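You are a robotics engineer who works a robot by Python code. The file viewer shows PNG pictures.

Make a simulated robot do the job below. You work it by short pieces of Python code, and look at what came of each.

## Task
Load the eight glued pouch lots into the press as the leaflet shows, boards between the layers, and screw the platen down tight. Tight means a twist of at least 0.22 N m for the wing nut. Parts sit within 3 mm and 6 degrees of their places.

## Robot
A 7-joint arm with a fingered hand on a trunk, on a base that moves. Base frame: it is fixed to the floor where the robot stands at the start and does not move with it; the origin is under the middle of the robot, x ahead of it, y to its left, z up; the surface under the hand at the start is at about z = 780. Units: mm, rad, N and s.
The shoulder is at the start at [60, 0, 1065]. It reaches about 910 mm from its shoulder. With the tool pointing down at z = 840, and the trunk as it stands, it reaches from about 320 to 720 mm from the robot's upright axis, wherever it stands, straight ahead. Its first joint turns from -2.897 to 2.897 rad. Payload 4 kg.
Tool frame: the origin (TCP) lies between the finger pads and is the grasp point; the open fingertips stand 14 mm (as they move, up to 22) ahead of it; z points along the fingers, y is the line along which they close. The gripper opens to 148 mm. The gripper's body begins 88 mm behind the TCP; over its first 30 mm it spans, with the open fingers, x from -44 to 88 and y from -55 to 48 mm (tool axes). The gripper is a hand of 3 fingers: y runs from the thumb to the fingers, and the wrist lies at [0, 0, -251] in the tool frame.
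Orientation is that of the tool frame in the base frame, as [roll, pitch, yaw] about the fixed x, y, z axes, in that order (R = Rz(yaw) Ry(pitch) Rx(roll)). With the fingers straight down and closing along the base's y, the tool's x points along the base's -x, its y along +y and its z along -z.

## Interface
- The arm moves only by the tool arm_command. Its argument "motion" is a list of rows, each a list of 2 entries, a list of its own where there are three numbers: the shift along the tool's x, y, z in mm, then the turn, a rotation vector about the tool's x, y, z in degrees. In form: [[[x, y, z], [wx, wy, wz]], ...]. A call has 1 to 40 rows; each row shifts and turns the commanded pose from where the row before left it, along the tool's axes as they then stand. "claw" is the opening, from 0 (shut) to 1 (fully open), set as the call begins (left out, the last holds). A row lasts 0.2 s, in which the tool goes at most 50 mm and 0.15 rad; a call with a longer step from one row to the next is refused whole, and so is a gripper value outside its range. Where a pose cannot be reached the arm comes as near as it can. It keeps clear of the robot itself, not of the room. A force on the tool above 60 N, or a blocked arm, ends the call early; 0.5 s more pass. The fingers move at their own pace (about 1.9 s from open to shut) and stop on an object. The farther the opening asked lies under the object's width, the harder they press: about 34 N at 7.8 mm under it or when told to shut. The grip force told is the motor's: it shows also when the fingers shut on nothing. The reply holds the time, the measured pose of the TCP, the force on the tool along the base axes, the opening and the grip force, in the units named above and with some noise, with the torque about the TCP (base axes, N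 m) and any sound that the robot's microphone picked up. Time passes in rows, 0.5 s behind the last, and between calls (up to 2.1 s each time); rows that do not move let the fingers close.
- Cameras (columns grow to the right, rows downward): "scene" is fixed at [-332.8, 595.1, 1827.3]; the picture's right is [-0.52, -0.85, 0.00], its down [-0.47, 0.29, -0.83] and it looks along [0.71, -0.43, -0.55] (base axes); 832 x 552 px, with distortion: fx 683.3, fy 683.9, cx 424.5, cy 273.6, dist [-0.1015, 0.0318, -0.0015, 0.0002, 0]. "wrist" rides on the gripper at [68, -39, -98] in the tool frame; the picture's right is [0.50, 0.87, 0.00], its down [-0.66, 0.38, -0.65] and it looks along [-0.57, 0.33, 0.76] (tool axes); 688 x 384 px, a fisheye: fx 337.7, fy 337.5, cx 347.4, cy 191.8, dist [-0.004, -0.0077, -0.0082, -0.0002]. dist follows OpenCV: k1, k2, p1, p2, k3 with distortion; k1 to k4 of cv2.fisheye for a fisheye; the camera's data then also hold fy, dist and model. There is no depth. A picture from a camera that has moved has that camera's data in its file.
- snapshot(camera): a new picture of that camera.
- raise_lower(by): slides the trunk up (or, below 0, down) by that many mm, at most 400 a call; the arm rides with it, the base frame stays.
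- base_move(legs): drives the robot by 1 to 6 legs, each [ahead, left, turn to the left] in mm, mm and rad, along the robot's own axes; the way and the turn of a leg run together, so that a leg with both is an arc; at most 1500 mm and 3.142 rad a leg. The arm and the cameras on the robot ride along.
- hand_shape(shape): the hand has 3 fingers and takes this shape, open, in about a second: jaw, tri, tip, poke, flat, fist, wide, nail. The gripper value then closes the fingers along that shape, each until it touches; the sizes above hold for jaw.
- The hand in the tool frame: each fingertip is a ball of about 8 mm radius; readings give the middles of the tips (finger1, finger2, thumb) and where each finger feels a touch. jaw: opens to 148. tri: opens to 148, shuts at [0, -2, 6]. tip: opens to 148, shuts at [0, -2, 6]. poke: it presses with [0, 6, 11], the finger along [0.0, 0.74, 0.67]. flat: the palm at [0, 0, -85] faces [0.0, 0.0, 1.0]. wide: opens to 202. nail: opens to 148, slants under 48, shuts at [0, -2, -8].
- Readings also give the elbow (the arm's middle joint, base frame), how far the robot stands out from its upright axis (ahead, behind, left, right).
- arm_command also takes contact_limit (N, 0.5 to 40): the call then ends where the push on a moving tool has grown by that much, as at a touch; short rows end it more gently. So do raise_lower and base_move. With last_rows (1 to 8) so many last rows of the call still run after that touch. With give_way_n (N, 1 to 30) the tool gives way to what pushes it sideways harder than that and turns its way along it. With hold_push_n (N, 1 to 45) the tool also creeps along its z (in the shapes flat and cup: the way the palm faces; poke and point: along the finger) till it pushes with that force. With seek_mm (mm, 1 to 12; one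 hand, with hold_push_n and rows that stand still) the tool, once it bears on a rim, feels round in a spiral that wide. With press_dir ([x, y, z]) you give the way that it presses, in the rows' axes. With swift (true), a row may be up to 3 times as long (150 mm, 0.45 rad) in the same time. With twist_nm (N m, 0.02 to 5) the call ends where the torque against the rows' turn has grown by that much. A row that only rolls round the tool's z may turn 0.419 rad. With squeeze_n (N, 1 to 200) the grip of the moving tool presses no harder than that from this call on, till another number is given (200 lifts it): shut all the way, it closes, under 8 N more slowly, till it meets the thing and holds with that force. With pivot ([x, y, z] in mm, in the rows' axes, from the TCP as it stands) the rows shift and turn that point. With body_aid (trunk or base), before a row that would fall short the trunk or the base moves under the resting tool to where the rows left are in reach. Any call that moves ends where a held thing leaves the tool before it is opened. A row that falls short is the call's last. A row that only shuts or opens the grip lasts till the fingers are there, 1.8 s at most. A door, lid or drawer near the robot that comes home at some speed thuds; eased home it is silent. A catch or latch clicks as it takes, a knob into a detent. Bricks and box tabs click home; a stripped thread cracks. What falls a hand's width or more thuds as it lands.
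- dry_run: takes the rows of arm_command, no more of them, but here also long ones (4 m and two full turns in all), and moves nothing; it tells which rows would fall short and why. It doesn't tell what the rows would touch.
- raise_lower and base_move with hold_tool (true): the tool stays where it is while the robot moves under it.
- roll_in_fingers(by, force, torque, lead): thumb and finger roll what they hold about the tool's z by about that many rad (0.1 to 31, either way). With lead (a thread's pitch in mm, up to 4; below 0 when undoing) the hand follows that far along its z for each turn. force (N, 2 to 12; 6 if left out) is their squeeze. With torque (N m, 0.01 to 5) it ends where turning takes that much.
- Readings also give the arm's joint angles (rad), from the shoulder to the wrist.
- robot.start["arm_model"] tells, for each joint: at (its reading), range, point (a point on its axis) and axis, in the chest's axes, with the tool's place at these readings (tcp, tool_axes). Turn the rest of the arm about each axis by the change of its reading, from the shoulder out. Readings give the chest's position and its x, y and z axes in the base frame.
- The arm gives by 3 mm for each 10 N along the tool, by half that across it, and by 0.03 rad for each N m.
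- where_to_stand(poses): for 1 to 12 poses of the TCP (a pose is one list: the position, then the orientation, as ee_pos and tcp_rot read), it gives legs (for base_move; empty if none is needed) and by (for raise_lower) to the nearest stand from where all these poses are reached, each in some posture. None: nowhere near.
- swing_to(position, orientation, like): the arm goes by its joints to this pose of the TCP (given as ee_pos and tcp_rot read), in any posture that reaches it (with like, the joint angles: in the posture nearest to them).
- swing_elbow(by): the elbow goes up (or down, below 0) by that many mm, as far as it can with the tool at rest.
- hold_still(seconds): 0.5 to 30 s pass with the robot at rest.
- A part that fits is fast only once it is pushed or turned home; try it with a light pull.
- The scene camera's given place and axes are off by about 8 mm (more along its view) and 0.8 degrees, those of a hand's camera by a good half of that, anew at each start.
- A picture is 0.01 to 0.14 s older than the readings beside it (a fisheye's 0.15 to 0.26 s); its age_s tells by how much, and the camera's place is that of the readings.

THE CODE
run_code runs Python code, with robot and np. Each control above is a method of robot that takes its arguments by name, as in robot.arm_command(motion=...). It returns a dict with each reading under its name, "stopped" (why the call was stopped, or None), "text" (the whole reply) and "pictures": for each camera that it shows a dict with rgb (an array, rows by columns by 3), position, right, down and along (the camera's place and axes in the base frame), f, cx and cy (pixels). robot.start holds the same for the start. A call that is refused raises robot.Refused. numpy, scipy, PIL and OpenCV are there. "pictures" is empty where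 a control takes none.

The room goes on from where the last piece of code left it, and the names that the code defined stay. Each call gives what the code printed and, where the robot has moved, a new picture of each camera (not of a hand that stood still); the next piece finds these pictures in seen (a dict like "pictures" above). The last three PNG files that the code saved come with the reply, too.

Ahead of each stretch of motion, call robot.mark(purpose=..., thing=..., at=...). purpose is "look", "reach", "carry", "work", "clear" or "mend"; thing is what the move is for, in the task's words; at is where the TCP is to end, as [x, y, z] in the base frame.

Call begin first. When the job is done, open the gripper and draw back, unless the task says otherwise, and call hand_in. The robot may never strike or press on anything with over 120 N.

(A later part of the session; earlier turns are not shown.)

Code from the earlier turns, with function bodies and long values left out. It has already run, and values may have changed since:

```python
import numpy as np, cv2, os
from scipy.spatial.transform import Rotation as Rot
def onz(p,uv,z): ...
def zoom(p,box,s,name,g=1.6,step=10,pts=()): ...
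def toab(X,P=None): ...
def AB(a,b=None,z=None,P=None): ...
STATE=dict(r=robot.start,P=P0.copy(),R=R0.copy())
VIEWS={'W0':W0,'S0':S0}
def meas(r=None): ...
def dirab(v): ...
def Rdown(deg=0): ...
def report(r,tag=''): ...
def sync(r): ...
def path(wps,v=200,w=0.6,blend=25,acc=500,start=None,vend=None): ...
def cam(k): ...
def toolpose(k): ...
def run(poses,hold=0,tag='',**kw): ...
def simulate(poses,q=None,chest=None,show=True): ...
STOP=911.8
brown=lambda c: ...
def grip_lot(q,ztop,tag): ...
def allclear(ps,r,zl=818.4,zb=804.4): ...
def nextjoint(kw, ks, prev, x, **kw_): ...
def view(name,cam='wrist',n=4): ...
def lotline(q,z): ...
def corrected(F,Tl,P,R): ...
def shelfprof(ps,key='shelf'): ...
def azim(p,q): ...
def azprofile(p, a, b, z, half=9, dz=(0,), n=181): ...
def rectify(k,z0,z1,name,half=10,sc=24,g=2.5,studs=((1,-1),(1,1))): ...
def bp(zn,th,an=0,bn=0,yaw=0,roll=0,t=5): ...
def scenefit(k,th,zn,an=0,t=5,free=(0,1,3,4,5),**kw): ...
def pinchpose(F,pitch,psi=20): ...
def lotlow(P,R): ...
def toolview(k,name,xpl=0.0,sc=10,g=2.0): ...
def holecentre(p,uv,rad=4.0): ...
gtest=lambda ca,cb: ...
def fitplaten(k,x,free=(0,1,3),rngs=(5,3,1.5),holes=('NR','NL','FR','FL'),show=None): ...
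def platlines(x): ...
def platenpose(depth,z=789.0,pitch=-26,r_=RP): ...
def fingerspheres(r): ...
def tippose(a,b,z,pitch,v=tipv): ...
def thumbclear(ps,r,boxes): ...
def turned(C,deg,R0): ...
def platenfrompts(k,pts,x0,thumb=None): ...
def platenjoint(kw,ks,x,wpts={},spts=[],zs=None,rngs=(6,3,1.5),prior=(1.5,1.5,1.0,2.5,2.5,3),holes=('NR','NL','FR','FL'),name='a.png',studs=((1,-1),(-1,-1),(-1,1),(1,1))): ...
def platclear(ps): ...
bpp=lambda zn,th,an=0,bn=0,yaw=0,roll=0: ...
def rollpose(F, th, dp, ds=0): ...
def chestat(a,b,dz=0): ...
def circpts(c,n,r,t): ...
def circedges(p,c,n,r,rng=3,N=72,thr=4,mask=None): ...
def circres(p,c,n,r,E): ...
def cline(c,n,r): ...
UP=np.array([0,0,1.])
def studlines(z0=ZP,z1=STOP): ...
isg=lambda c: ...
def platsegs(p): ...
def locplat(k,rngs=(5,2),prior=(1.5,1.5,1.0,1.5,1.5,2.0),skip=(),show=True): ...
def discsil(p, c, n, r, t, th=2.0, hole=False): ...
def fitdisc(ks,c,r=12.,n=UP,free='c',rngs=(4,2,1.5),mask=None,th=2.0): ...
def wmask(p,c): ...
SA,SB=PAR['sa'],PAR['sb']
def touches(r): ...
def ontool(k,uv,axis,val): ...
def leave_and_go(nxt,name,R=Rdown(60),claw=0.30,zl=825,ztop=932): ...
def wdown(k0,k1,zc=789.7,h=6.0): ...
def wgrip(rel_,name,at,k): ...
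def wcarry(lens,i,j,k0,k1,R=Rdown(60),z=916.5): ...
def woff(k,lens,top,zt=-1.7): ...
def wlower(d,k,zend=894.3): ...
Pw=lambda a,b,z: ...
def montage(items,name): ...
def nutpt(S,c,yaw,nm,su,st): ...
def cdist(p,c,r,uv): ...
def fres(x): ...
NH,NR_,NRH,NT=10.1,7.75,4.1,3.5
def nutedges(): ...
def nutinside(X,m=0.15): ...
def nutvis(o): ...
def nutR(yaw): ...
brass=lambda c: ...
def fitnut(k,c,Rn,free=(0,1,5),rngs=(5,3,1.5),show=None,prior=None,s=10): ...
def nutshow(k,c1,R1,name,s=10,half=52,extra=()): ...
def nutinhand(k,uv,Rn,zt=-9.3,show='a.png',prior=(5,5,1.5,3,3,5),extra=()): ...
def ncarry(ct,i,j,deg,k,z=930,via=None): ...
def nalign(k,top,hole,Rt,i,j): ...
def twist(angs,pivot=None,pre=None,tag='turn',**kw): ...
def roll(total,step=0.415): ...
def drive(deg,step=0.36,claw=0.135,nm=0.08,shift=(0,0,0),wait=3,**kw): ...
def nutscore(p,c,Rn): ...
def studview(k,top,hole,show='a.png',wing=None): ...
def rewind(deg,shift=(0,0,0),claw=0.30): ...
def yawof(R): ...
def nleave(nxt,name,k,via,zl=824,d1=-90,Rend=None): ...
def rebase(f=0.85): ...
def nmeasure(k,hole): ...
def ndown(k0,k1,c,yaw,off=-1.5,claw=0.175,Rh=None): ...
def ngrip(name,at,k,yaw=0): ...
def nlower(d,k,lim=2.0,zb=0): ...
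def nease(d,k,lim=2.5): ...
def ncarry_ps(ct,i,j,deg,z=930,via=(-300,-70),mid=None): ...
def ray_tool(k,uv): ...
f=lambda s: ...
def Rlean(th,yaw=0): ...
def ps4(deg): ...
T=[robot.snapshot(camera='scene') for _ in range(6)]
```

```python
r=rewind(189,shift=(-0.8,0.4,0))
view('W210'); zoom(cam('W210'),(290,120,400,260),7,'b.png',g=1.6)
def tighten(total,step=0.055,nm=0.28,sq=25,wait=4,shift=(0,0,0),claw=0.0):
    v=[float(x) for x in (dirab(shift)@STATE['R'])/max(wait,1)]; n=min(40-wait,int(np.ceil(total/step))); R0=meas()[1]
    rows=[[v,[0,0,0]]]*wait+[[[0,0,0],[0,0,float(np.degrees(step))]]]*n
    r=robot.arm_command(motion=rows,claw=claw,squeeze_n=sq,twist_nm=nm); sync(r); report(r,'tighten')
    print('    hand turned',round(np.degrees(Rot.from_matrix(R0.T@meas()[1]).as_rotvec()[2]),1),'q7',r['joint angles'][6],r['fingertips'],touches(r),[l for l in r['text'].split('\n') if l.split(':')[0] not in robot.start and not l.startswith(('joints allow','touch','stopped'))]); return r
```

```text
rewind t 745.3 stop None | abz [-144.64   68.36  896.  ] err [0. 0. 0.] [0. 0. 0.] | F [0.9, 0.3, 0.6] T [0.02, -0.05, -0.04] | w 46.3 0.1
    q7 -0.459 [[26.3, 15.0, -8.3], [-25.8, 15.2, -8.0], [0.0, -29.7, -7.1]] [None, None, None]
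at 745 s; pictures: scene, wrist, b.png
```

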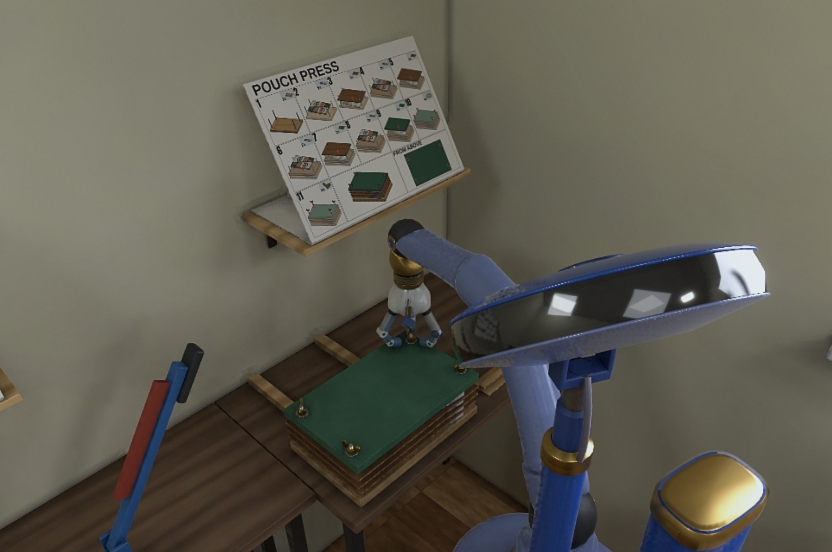

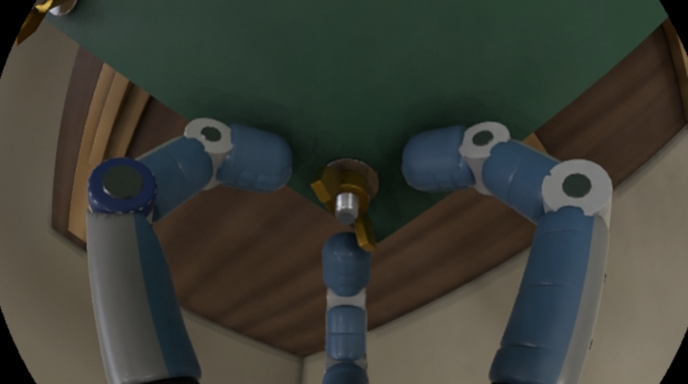

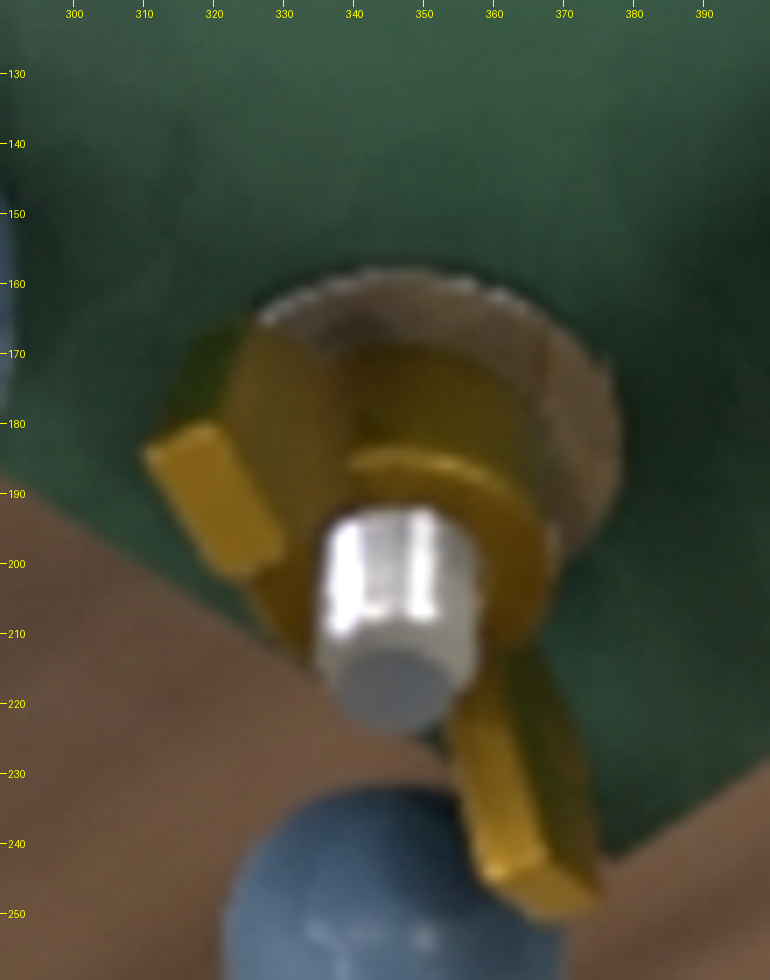

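```python
d_,wd=studview('W210',(345.6,218.4),(346.3,200.8),'b.png',wing=120)
r=tighten(1.98,shift=(0,0,-0.4))
view('W211'); zoom(cam('W211'),(290,120,400,260),7,'a.png',g=1.6)
```

```text
nut [-147.2   72.4  893. ] yaw -17.1 tilt a,b [0. 0.] n 151 res 0.39
W210 stud-tool ab [-2.27  2.27] stud out of nut 8.2 gap -0.9 wing dir in tool 119.4
tighten t 749.7 stop stopped in row 12: the torque grew by the amount asked; the commanded pose is now the measured one | abz [-146.87   67.43  895.8 ] err [0. 0. 0.] [0. 0. 0.] | F [-1.3, -2.9, -0.3] T [0.14, -0.06, 0.24] | w 7.8 24.8
    hand turned 21.1 q7 -0.119 [[15.4, 6.0, -8.4], [-10.3, 6.9, -10.2], [-0.5, -10.5, -6.4]] [[10.9, 4.5, -2.6], [-4.5, 5.4, -4.7], [4.7, -7.6, -5.4]] ['stops so far: 1']
at 750 s; pictures: scene, wrist, b.png, a.png
```

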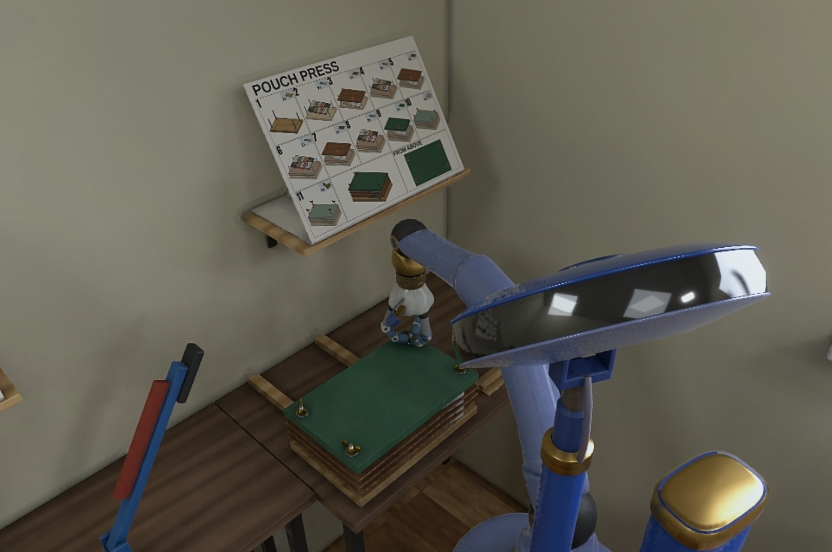

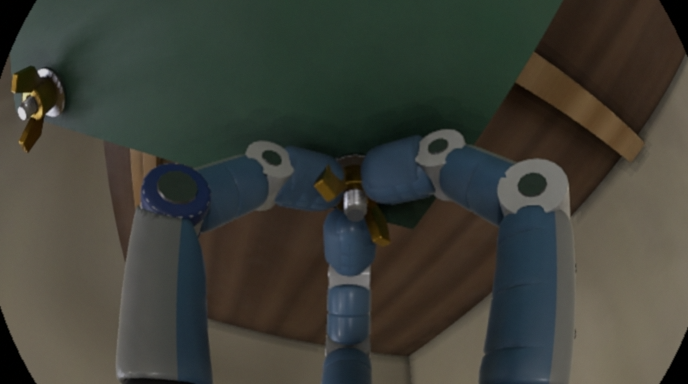

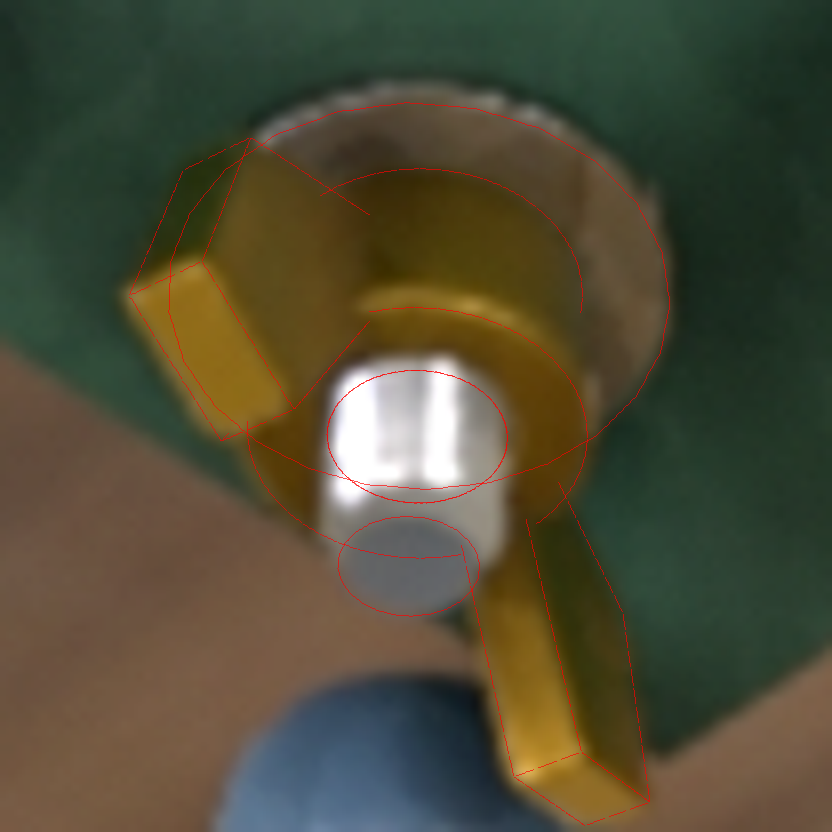

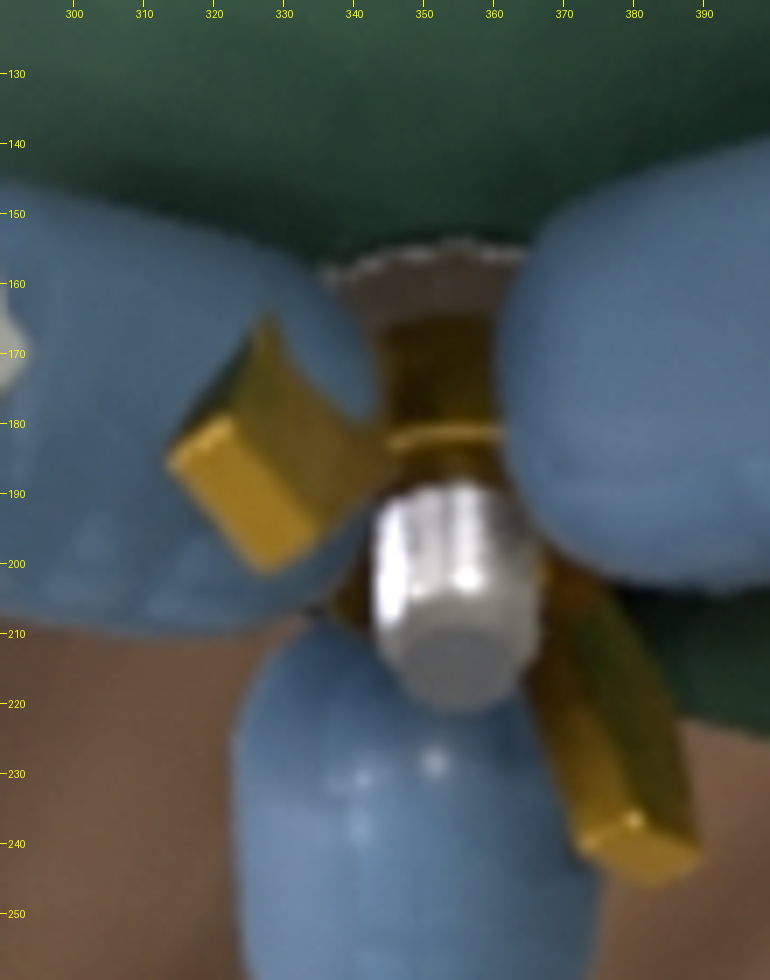

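```python
d_,wd=studview('W211',(354.8,215),(354.8,197.5),'b.png',wing=110)
r=tighten(0.33,step=0.03,nm=0.13,wait=0)
view('W212'); zoom(cam('W212'),(290,120,400,260),7,'a.png',g=1.6)
```

```text
nut [-147.45   71.43  893.17] yaw -30.3 tilt a,b [0. 0.] n 93 res 0.3
W211 stud-tool ab [-0.09  3.39] stud out of nut 8.55 gap -1.25 wing dir in tool 111.4
tighten t 751.5 stop stopped in row 5: the torque grew by the amount asked; the commanded pose is now the measured one | abz [-147.87   66.53  896.  ] err [0. 0. 0.] [0. 0. 0.] | F [-1.0, -2.2, 0.0] T [0.07, -0.04, 0.3] | w 7.3 25.0
    hand turned 5.4 q7 -0.033 [[15.6, 6.1, -8.1], [-8.8, 7.7, -10.2], [-0.5, -10.5, -6.4]] [[11.4, 3.8, -3.1], [-3.1, 5.9, -4.2], [3.9, -8.3, -4.4]] ['stops so far: 1']
at 752 s; pictures: scene, wrist, b.png, a.png
```

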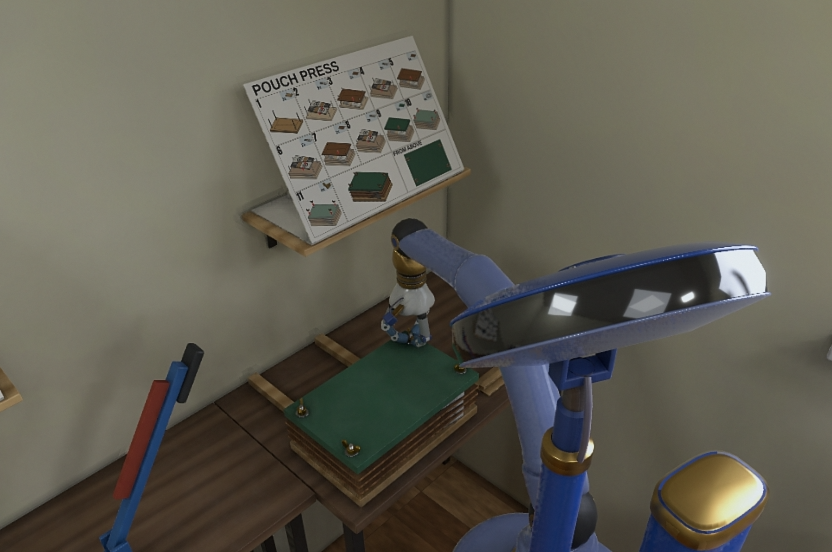

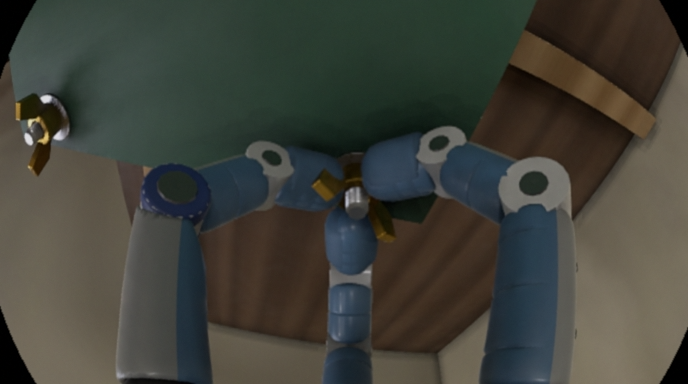

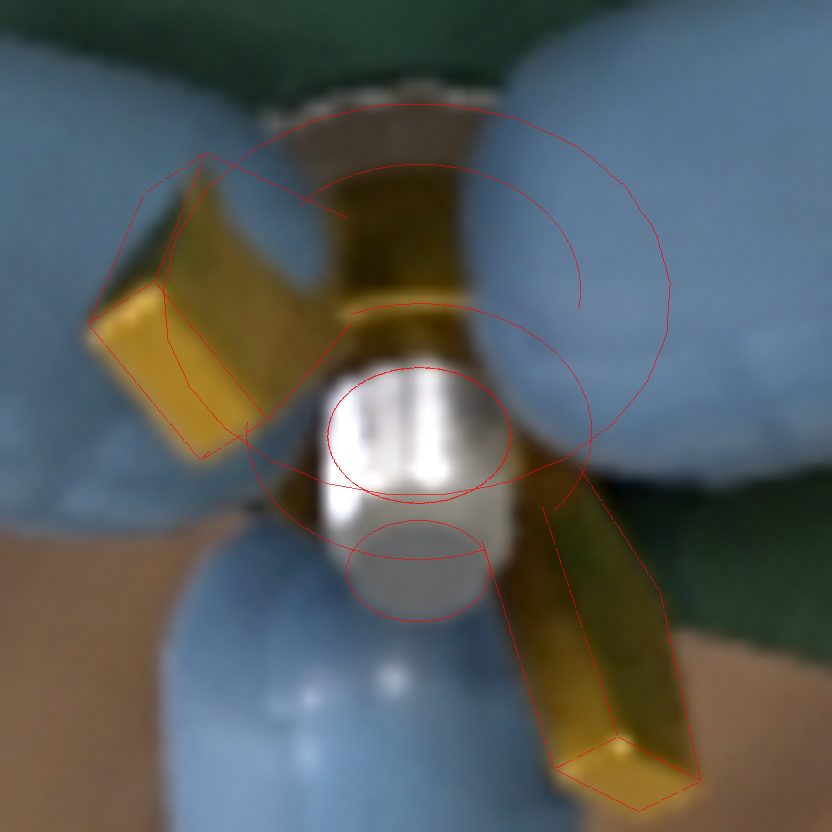

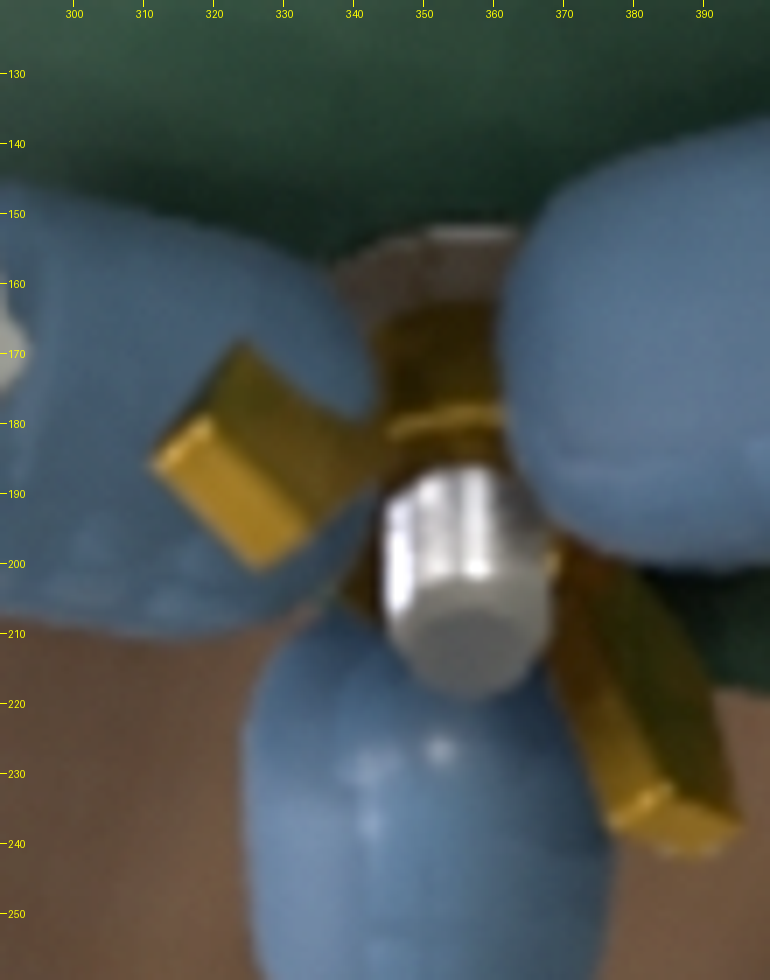

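```python
d_,wd=studview('W212',(356.6,212.6),(356.4,195.3),'b.png',wing=105)
r=robot.hold_still(seconds=0.5); print(r['wrist_torque'],r['wrist_force'],[l for l in r['text'].split('\n') if 'mean' in l]); STATE['r']=r
# wing directions of the other three nuts from pictures already taken
def nutyaw(k,i,j,out=7.1,show=None):
    p=cam(k); c=AB(i*SA,j*SB,STOP-out-NH); best=[]
    for da in(-3,-1.5,0,1.5,3):
        for db in(-3,-1.5,0,1.5,3):
            for y in range(-90,90,6): best.append((nutscore(p,c+dirab([da,db,0]),nutR(y)),da,db,y))
    s,da,db,y=max(best); return fitnut(k,c+dirab([da,db,0]),nutR(y),free=(0,1,5),rngs=(3,2,1.5),show=show,s=7)
cNL,RNL=fitnut('W193',*( (lambda P,R:(P+R@[0,0,2],np.c_[R@np.array([np.cos(np.radians(115)),np.sin(np.radians(115)),0]),np.cross(UP,R@np.array([np.cos(np.radians(115)),np.sin(np.radians(115)),0])),UP]))(*toolpose('W193')) ),free=(0,1,5),show='a.png',s=7)
```

```text
nut [-146.59   70.16  892.52] yaw -30.0 tilt a,b [0. 0.] n 96 res 0.48
W212 stud-tool ab [1.28 3.5 ] stud out of nut 8.4 gap -1.1 wing dir in tool 105.8
[0.09, -0.07, 0.37] [-1.2, -1.5, 0.4] ['mean force: [-0.67, -1.63, 0.66]']
nut [148.49 -73.95 893.86] yaw -166.7 tilt a,b [0. 0.] n 127 res 0.27
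at 752 s; pictures: scene, wrist, b.png, a.png
```

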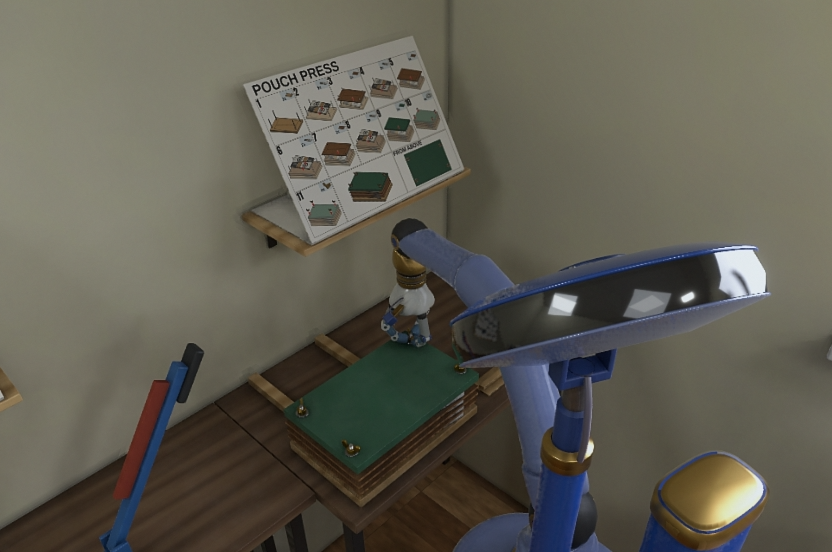

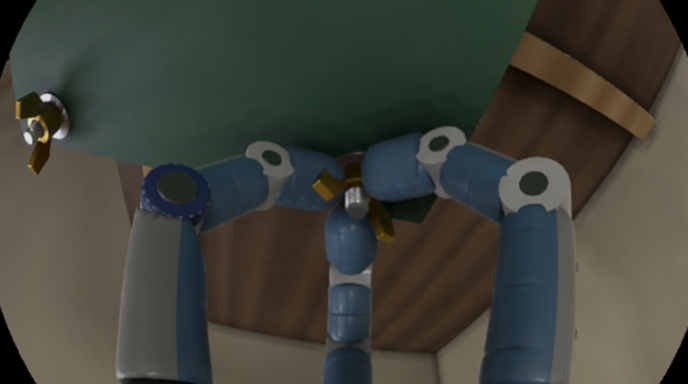

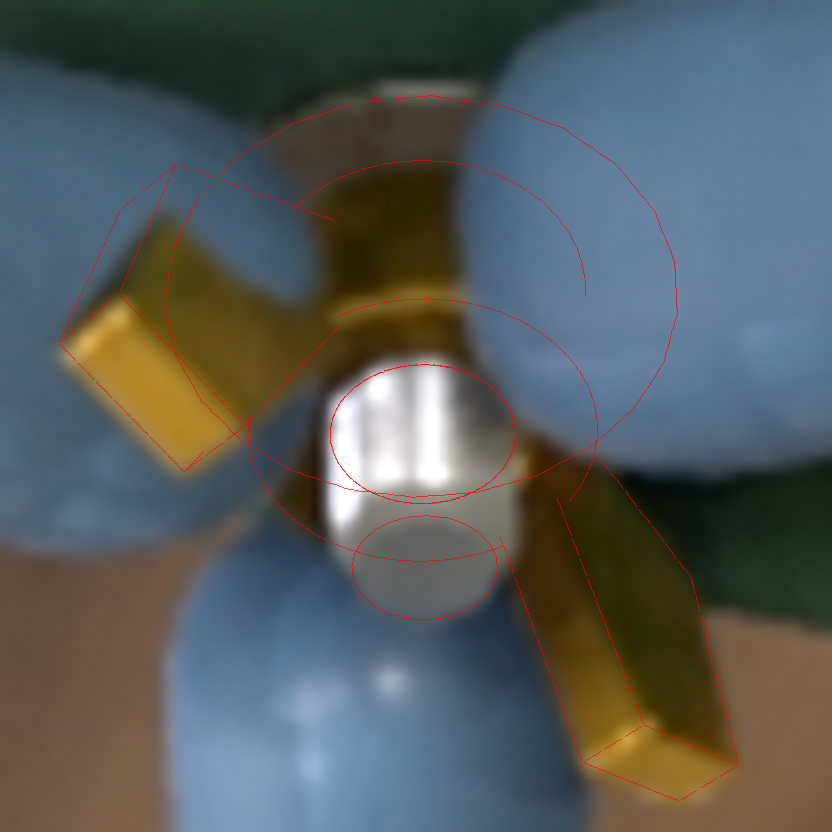

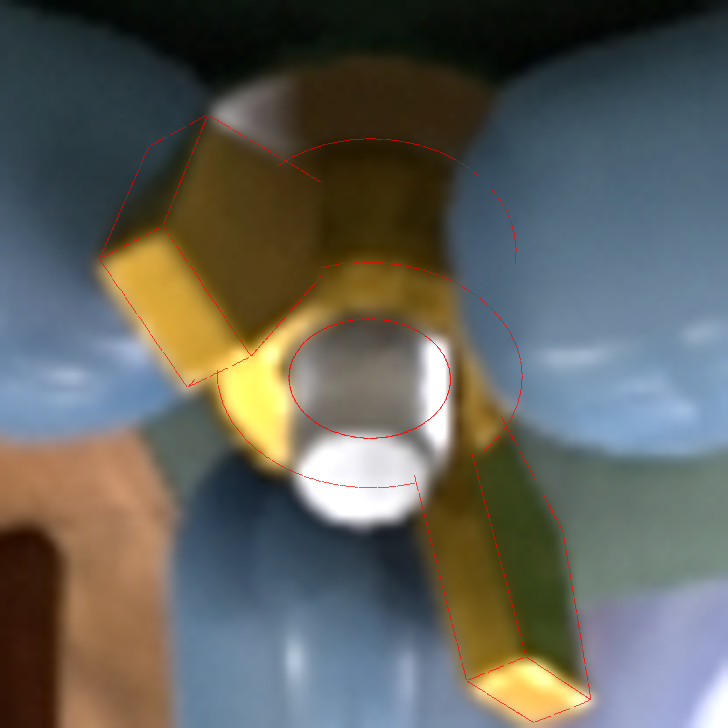

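```python
def nutgo(ab,deg,k,name,d0=None,zend=898.5,go_=True):
    P0=STATE['P'].copy(); a0=toab(P0); R0=STATE['R']; y=yawof(R0); d0=y if d0 is None else y+360*round((d0-y)/360); f=lambda s:Rdown(d0+s*(deg-d0))
    ps0=[(P0,R0)]*3+[(P0+[0,0,h],R0) for h in(5,15)]
    ps=path([(AB(a0[0],a0[1],931),f(0.06)),(AB(ab[0],ab[1],931),f(0.95)),(AB(ab[0],ab[1],915),f(1)),(AB(ab[0],ab[1],zend),f(1))],v=150,w=0.71,blend=11,acc=300,start=ps0[-1])
    print('from',round(d0,1),'rows',len(ps)); simulate(ps0+ps)
    if not go_: return ps0+ps
    robot.mark(purpose='clear',thing='wing nut',at=[float(v) for v in AB(a0[0],a0[1],931)])
    r=run(ps0,claw=0.30,tag='open')
    if r['stopped']: return r
    robot.mark(purpose='reach',thing=name,at=[float(v) for v in AB(ab[0],ab[1],896)])
    r=run(ps,hold=2,tag='to '+name); print(r['joint angles'],touches(r)); view(k); zoom(cam(k),(290,120,400,260),7,'a.png',g=1.6); return r
sync(STATE['r'])
ps=nutgo((148.0,-72.0),163.3,'W213','wing nut 3',d0=-14,go_=False)
print(np.array([np.r_[toab(P),yawof(R)] for P,R in ps]).round(1))
```

```text
from -14.2 rows 25
ik err 0.2 limit gap 0.5 {'shelf': (15, 5, 24), 'studs': (49, 0, 28)} q [-0.18  0.06  0.55  1.8  -0.03  1.29 -2.37] elbow [   2. -358. 1204.]
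[[-147.8   66.4  896.   -14.2]
 [-147.8   66.4  896.   -14.2]
 [-147.8   66.4  896.   -14.2]
 [-147.8   66.4  901.   -14.2]
 [-147.8   66.4  911.   -14.2]
 [-147.8   66.4  915.   -12.1]
 [-147.8   66.4  924.8   -6.9]
 [-139.5   62.5  931.     0.9]
 [-124.5   55.5  931.     8.9]
 [-109.6   48.5  931.    16.9]
 [ -94.6   41.5  931.    24.8]
 [ -79.7   34.5  931.    32.8]
 [ -64.7   27.5  931.    40.8]
 [ -49.8   20.5  931.    48.8]
 [ -34.8   13.5  931.    56.8]
 [ -19.8    6.5  931.    64.8]
 [  -4.9   -0.5  931.    72.8]
 [  10.1   -7.5  931.    80.8]
 [  25.   -14.5  931.    88.8]
 [  40.   -21.5  931.    96.7]
 [  55.   -28.5  931.   104.7]
 [  69.9  -35.5  931.   112.7]
 [  84.9  -42.5  931.   120.7]
 [  99.8  -49.5  931.   128.7]
 [ 114.8  -56.5  931.   136.7]
 [ 129.8  -63.5  931.   144.7]
 [ 144.4  -70.3  930.7  152.7]
 [ 148.   -72.   920.1  160.4]
 [ 148.   -72.   906.3  163.3]
 [ 148.   -72.   898.5  163.3]]
at 752 s; pictures: none, as the robot has not moved
```

```python
r=nutgo((148.0,-72.0),163.3,'W213','wing nut 3',d0=-14)
```

```text
from -14.2 rows 25
ik err 0.2 limit gap 0.5 {'shelf': (15, 5, 24), 'studs': (49, 0, 28)} q [-0.18  0.06  0.55  1.8  -0.03  1.29 -2.37] elbow [   2. -358. 1204.]
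open t 754.7 stop None | abz [-148.21   67.37  911.1 ] err [ 1.  -0.1  0.1] [-0.29  0.17 -0.63] | F [-0.1, -0.2, 0.4] T [-0.04, 0.01, 0.03] | w 47.4 0.0
    tips [[26.7, 14.5, -7.7], [-26.1, 15.2, -7.8], [0.1, -30.3, -8.4]] ['stops so far: 1']
to wing nut 3 t 760.1 stop None | abz [149.49 -68.35 896.5 ] err [ 3.12  2.4  -2.  ] [-0.57  0.16 -0.42] | F [0.1, -0.4, 1.0] T [0.0, 0.04, 0.0] | w 47.4 0.0
    tips [[26.7, 14.5, -7.7], [-26.1, 15.2, -7.8], [0.1, -30.3, -8.4]] ['mean force: [0.25, -0.11, -0.3]', 'stops so far: 1']
[-0.19, 0.082, 0.545, 1.784, -0.049, 1.299, -2.354] [None, None, None]
at 760 s; pictures: scene, wrist, a.png
```

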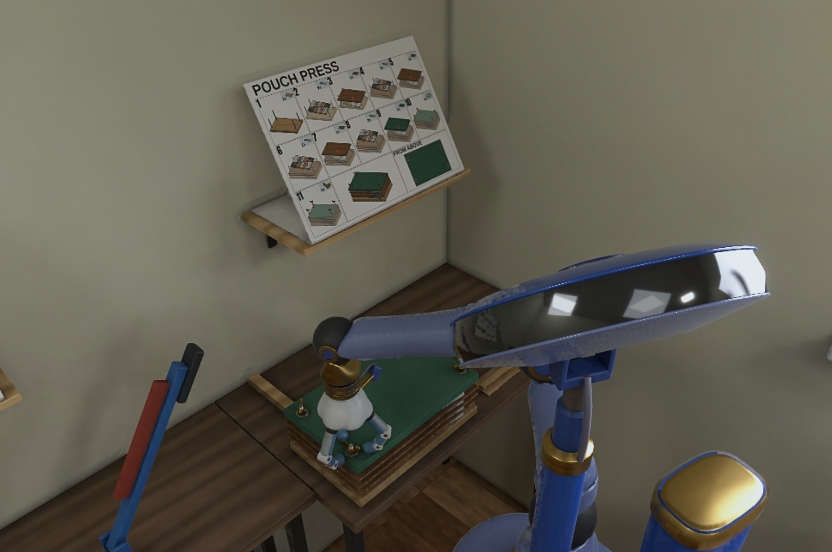

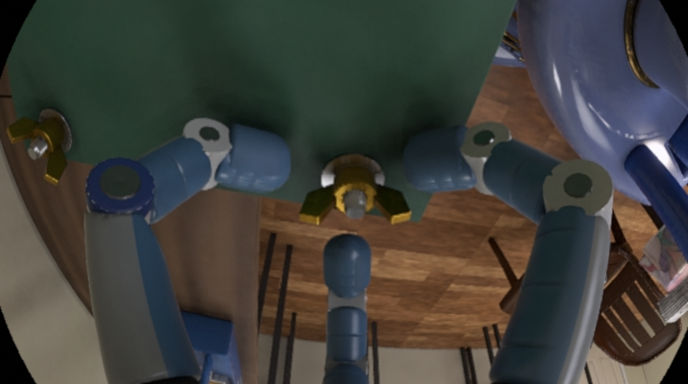

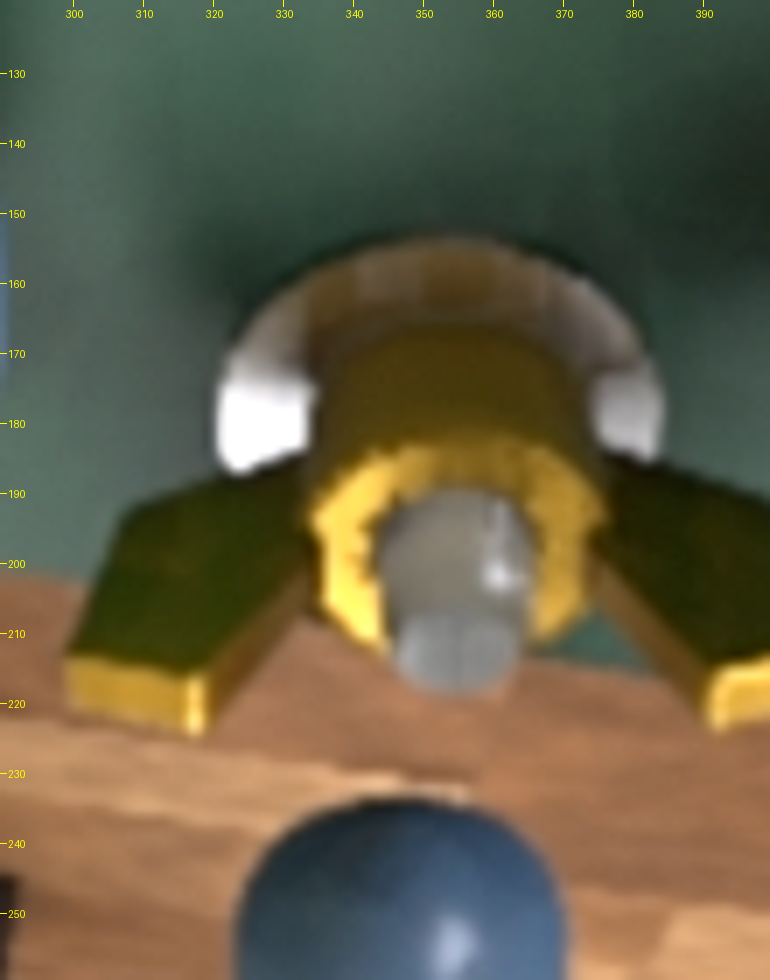

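```python
def centre(k,top,ref=(345.2,212.5)):
    P,R=toolpose(k); p=cam(k); z=P[2]+15.5
    return (toab(onz(p,top,z)[0])-toab(onz(p,ref,z)[0]))[:2]
d_,wd=studview('W213',(354.6,212.3),(354.5,198.3),'b.png',wing=60); s=centre('W213',(354.6,212.3)); print(s)
robot.mark(purpose='work',thing='wing nut 3',at=[float(v) for v in AB(148,-72,896)])
r=drive(302,step=0.3,claw=0.0,squeeze_n=8,wait=4,nm=0.11,shift=(s[0],s[1],-0.3))
view('W214'); zoom(cam('W214'),(290,120,400,260),7,'a.png',g=1.6)
```

```text
nut [147.48 -71.98 894.36] yaw -166.7 tilt a,b [0. 0.] n 170 res 0.28
W213 stud-tool ab [-0.25 -2.95] stud out of nut 6.5 gap 0.8 wing dir in tool 59.4
[-0.79 -3.07]
drive t 765.6 stop stopped in row 19: the held thing left the tool; the commanded pose is now the measured one | abz [148.78 -71.04 896.  ] err [0. 0. 0.] [0. 0. 0.] | F [1.7, 0.1, -0.1] T [0.04, 0.02, 0.03] | w 14.6 8.2
    turned 217 q7 1.442 [[12.8, 1.9, -9.9], [-12.4, 6.7, -9.2], [-0.4, -13.1, -10.6]] [[8.5, 3.9, -7.1], [-7.5, 5.2, -8.1], [-1.4, -6.6, -8.3]] []
at 766 s; pictures: scene, wrist, b.png, a.png
```

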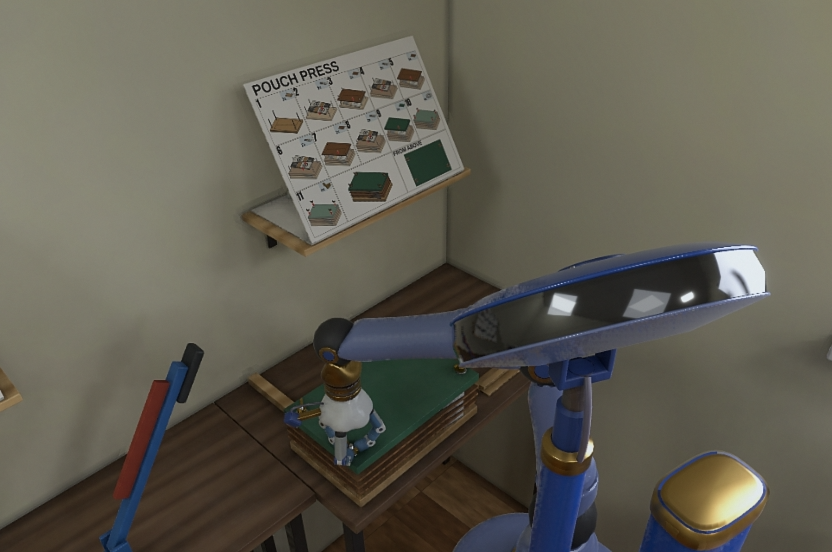

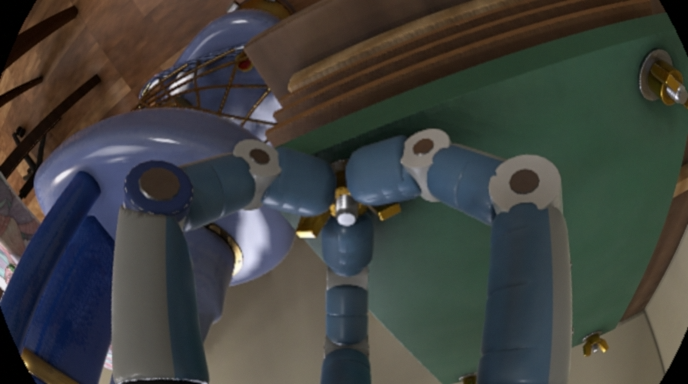

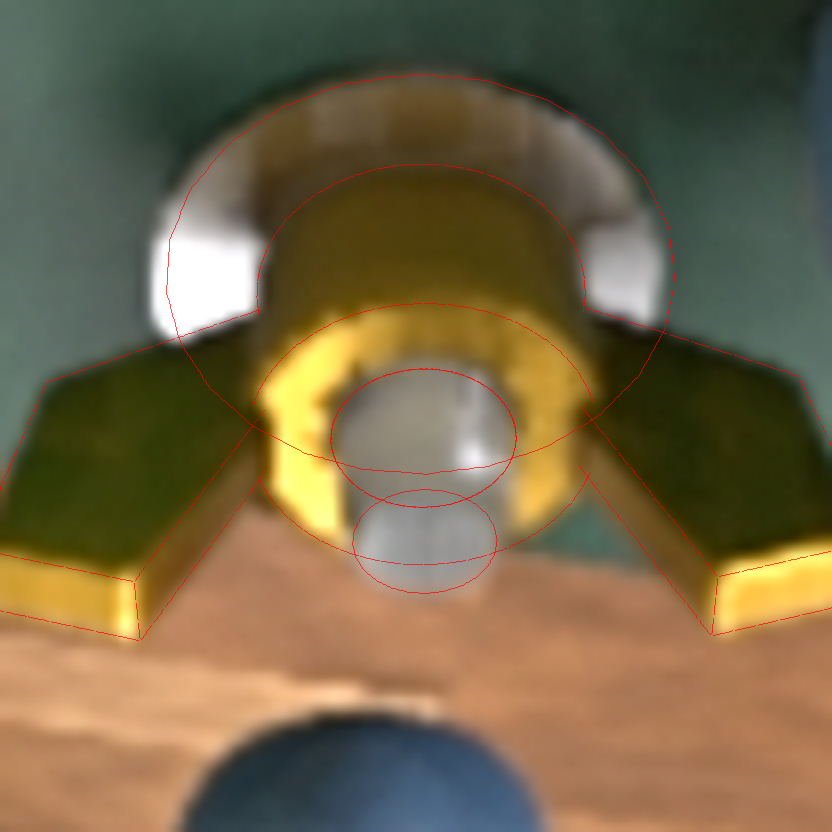

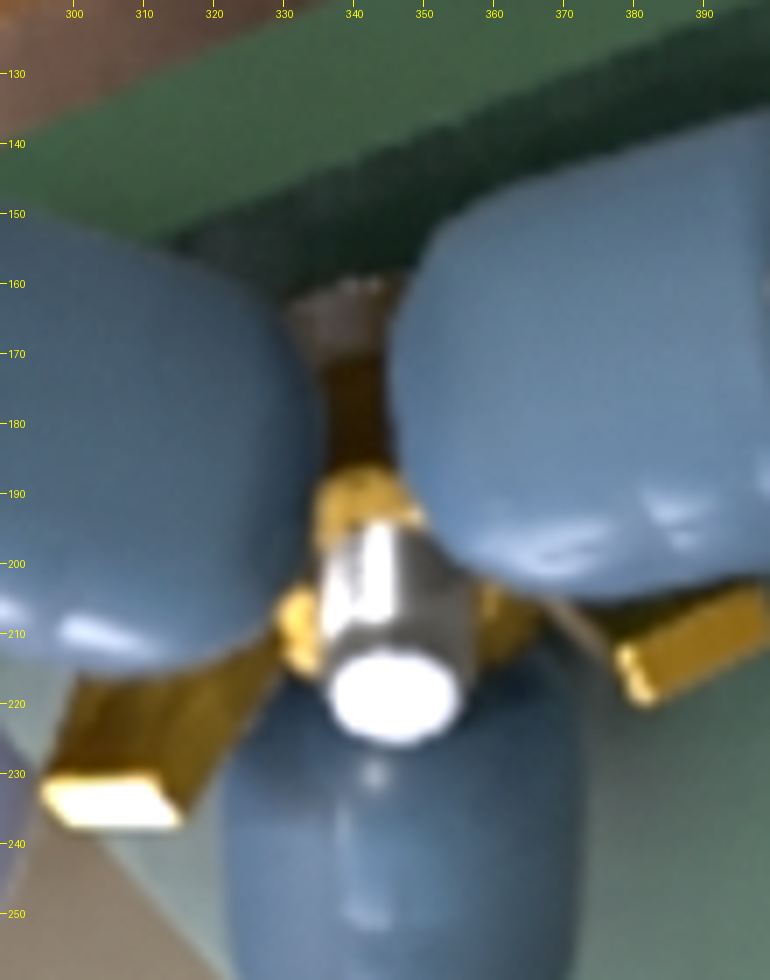

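```python
d_,wd=studview('W214',(345.7,219),(345.5,203),'b.png',wing=45); print(yawof(STATE['R'])); print(STATE['r']['text'])
```

```text
nut [145.71 -70.87 894.31] yaw -3.7 tilt a,b [0. 0.] n 77 res 0.26
W214 stud-tool ab [-3.4  -1.52] stud out of nut 8.05 gap -0.75 wing dir in tool 38.2
-55.59382493618818
clock: 765.6
ee_pos: [440.6, 286.2, 896.0]
tcp_rot: [3.137, 0.013, 0.87]
wrist_force: [1.7, 0.1, -0.1]
wrist_torque: [0.04, 0.02, 0.03]
width: 14.6
gripper_force: 8.2
shape: nail
fingertips: [[12.8, 1.9, -9.9], [-12.4, 6.7, -9.2], [-0.4, -13.1, -10.6]]
touch: [[8.5, 3.9, -7.1], [-7.5, 5.2, -8.1], [-1.4, -6.6, -8.3]]
joint angles: [-0.349, 0.072, 0.377, 1.791, -0.033, 1.295, 1.442]
elbow: [205.2, 74.3, 1202.1]
joints allow a turn about the tool's z of: [1.571, -4.363]
trunk travel left (down, up): [-305.0, 285.0]
robot x, y, heading: [94.1, 40.2, 0.005]
stands out: [412.0, 350.0, 353.0, 325.0]
chest position: [95.6, 39.8, 869.5]
chest axes: [[1.0, 0.007, -0.0001], [-0.007, 1.0, -0.0001], [0.0001, 0.0001, 1.0]]
stops so far: 1
stopped in row 19: the held thing left the tool; the commanded pose is now the measured one
at 766 s; pictures: b.png
```

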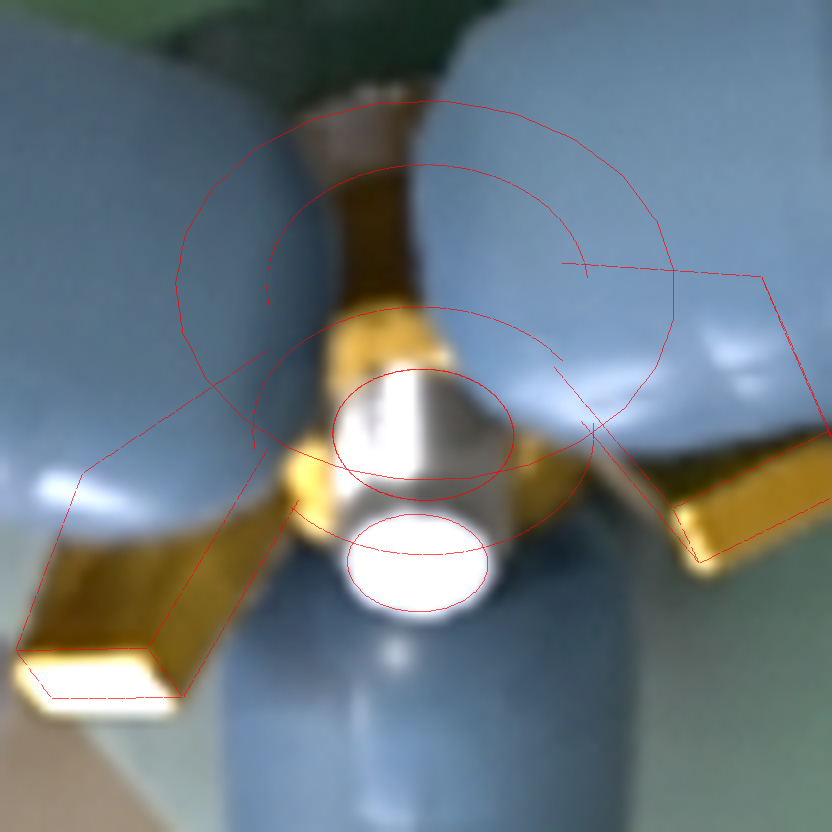

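```python
r=rewind(82,shift=(-0.8,-0.6,0))
view('W215'); zoom(cam('W215'),(290,120,400,260),7,'b.png',g=1.6)
```

```text
rewind t 768.6 stop None | abz [149.08 -70.64 896.6 ] err [0. 0. 0.] [0. 0. 0.] | F [0.2, -0.1, 0.0] T [0.03, 0.0, 0.0] | w 46.5 0.0
    q7 0.017 [[25.8, 14.7, -8.4], [-25.6, 14.8, -8.7], [-0.3, -30.0, -8.2]] [None, None, None]
at 769 s; pictures: scene, wrist, b.png
```

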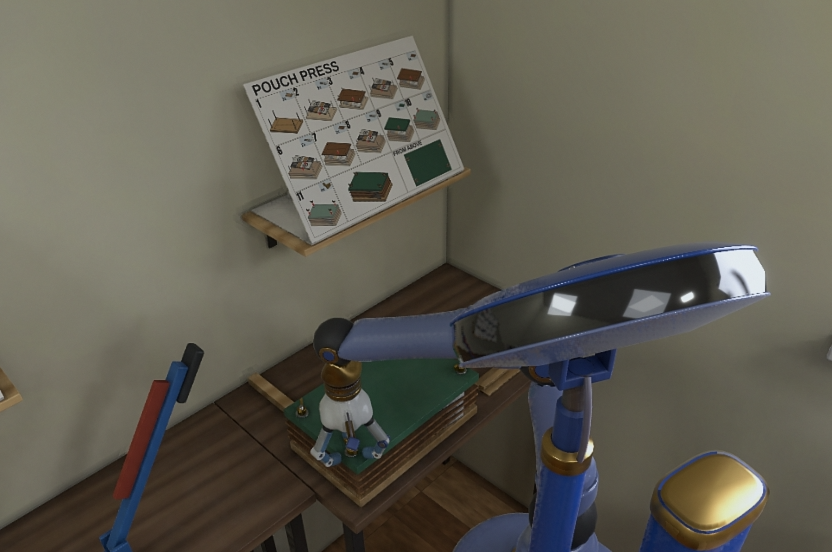

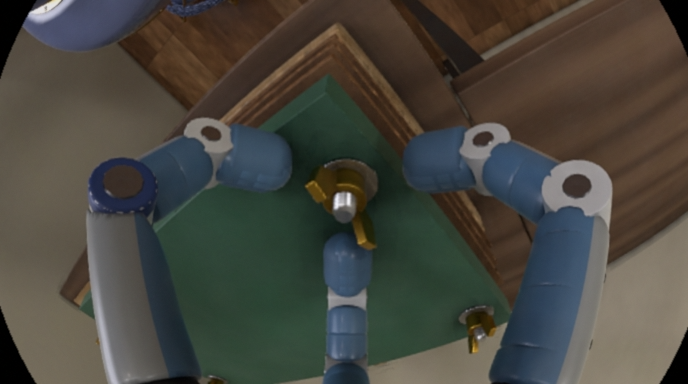

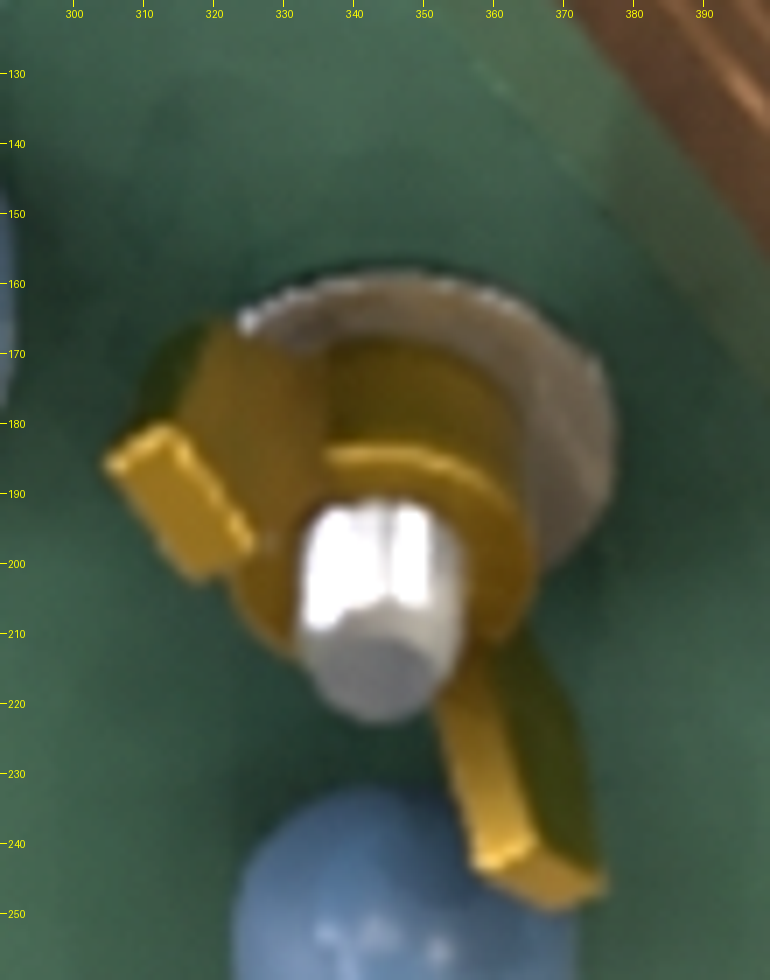

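```python
d_,wd=studview('W215',(343.7,216.6),(343.9,199.8),'b.png',wing=120); s=centre('W215',(343.7,216.6),ref=(345.2,215.5)); print(s)
r=tighten(2.5,step=0.07,nm=0.27,shift=(s[0],s[1],0))
view('W216'); zoom(cam('W216'),(290,120,400,260),7,'a.png',g=1.6)
```

```text
nut [146.74 -70.27 892.95] yaw 0.3 tilt a,b [0. 0.] n 147 res 0.45
W215 stud-tool ab [-1.64  1.73] stud out of nut 7.6 gap -0.3 wing dir in tool 116.2
[-0.73  0.17]
tighten t 777.0 stop stopped in row 30: the torque grew by the amount asked; the commanded pose is now the measured one | abz [150.91 -75.01 896.5 ] err [0. 0. 0.] [0. 0. 0.] | F [-3.8, 0.3, 0.8] T [0.06, -0.08, 0.18] | w 7.8 25.1
    hand turned 99.8 q7 1.745 [[16.0, 6.6, -8.3], [-8.2, 7.8, -12.2], [-0.2, -10.4, -5.3]] [[11.6, 4.2, -4.2], [-2.8, 6.0, -5.4], [3.9, -8.0, -3.7]] ['stops so far: 1']
at 777 s; pictures: scene, wrist, b.png, a.png
```

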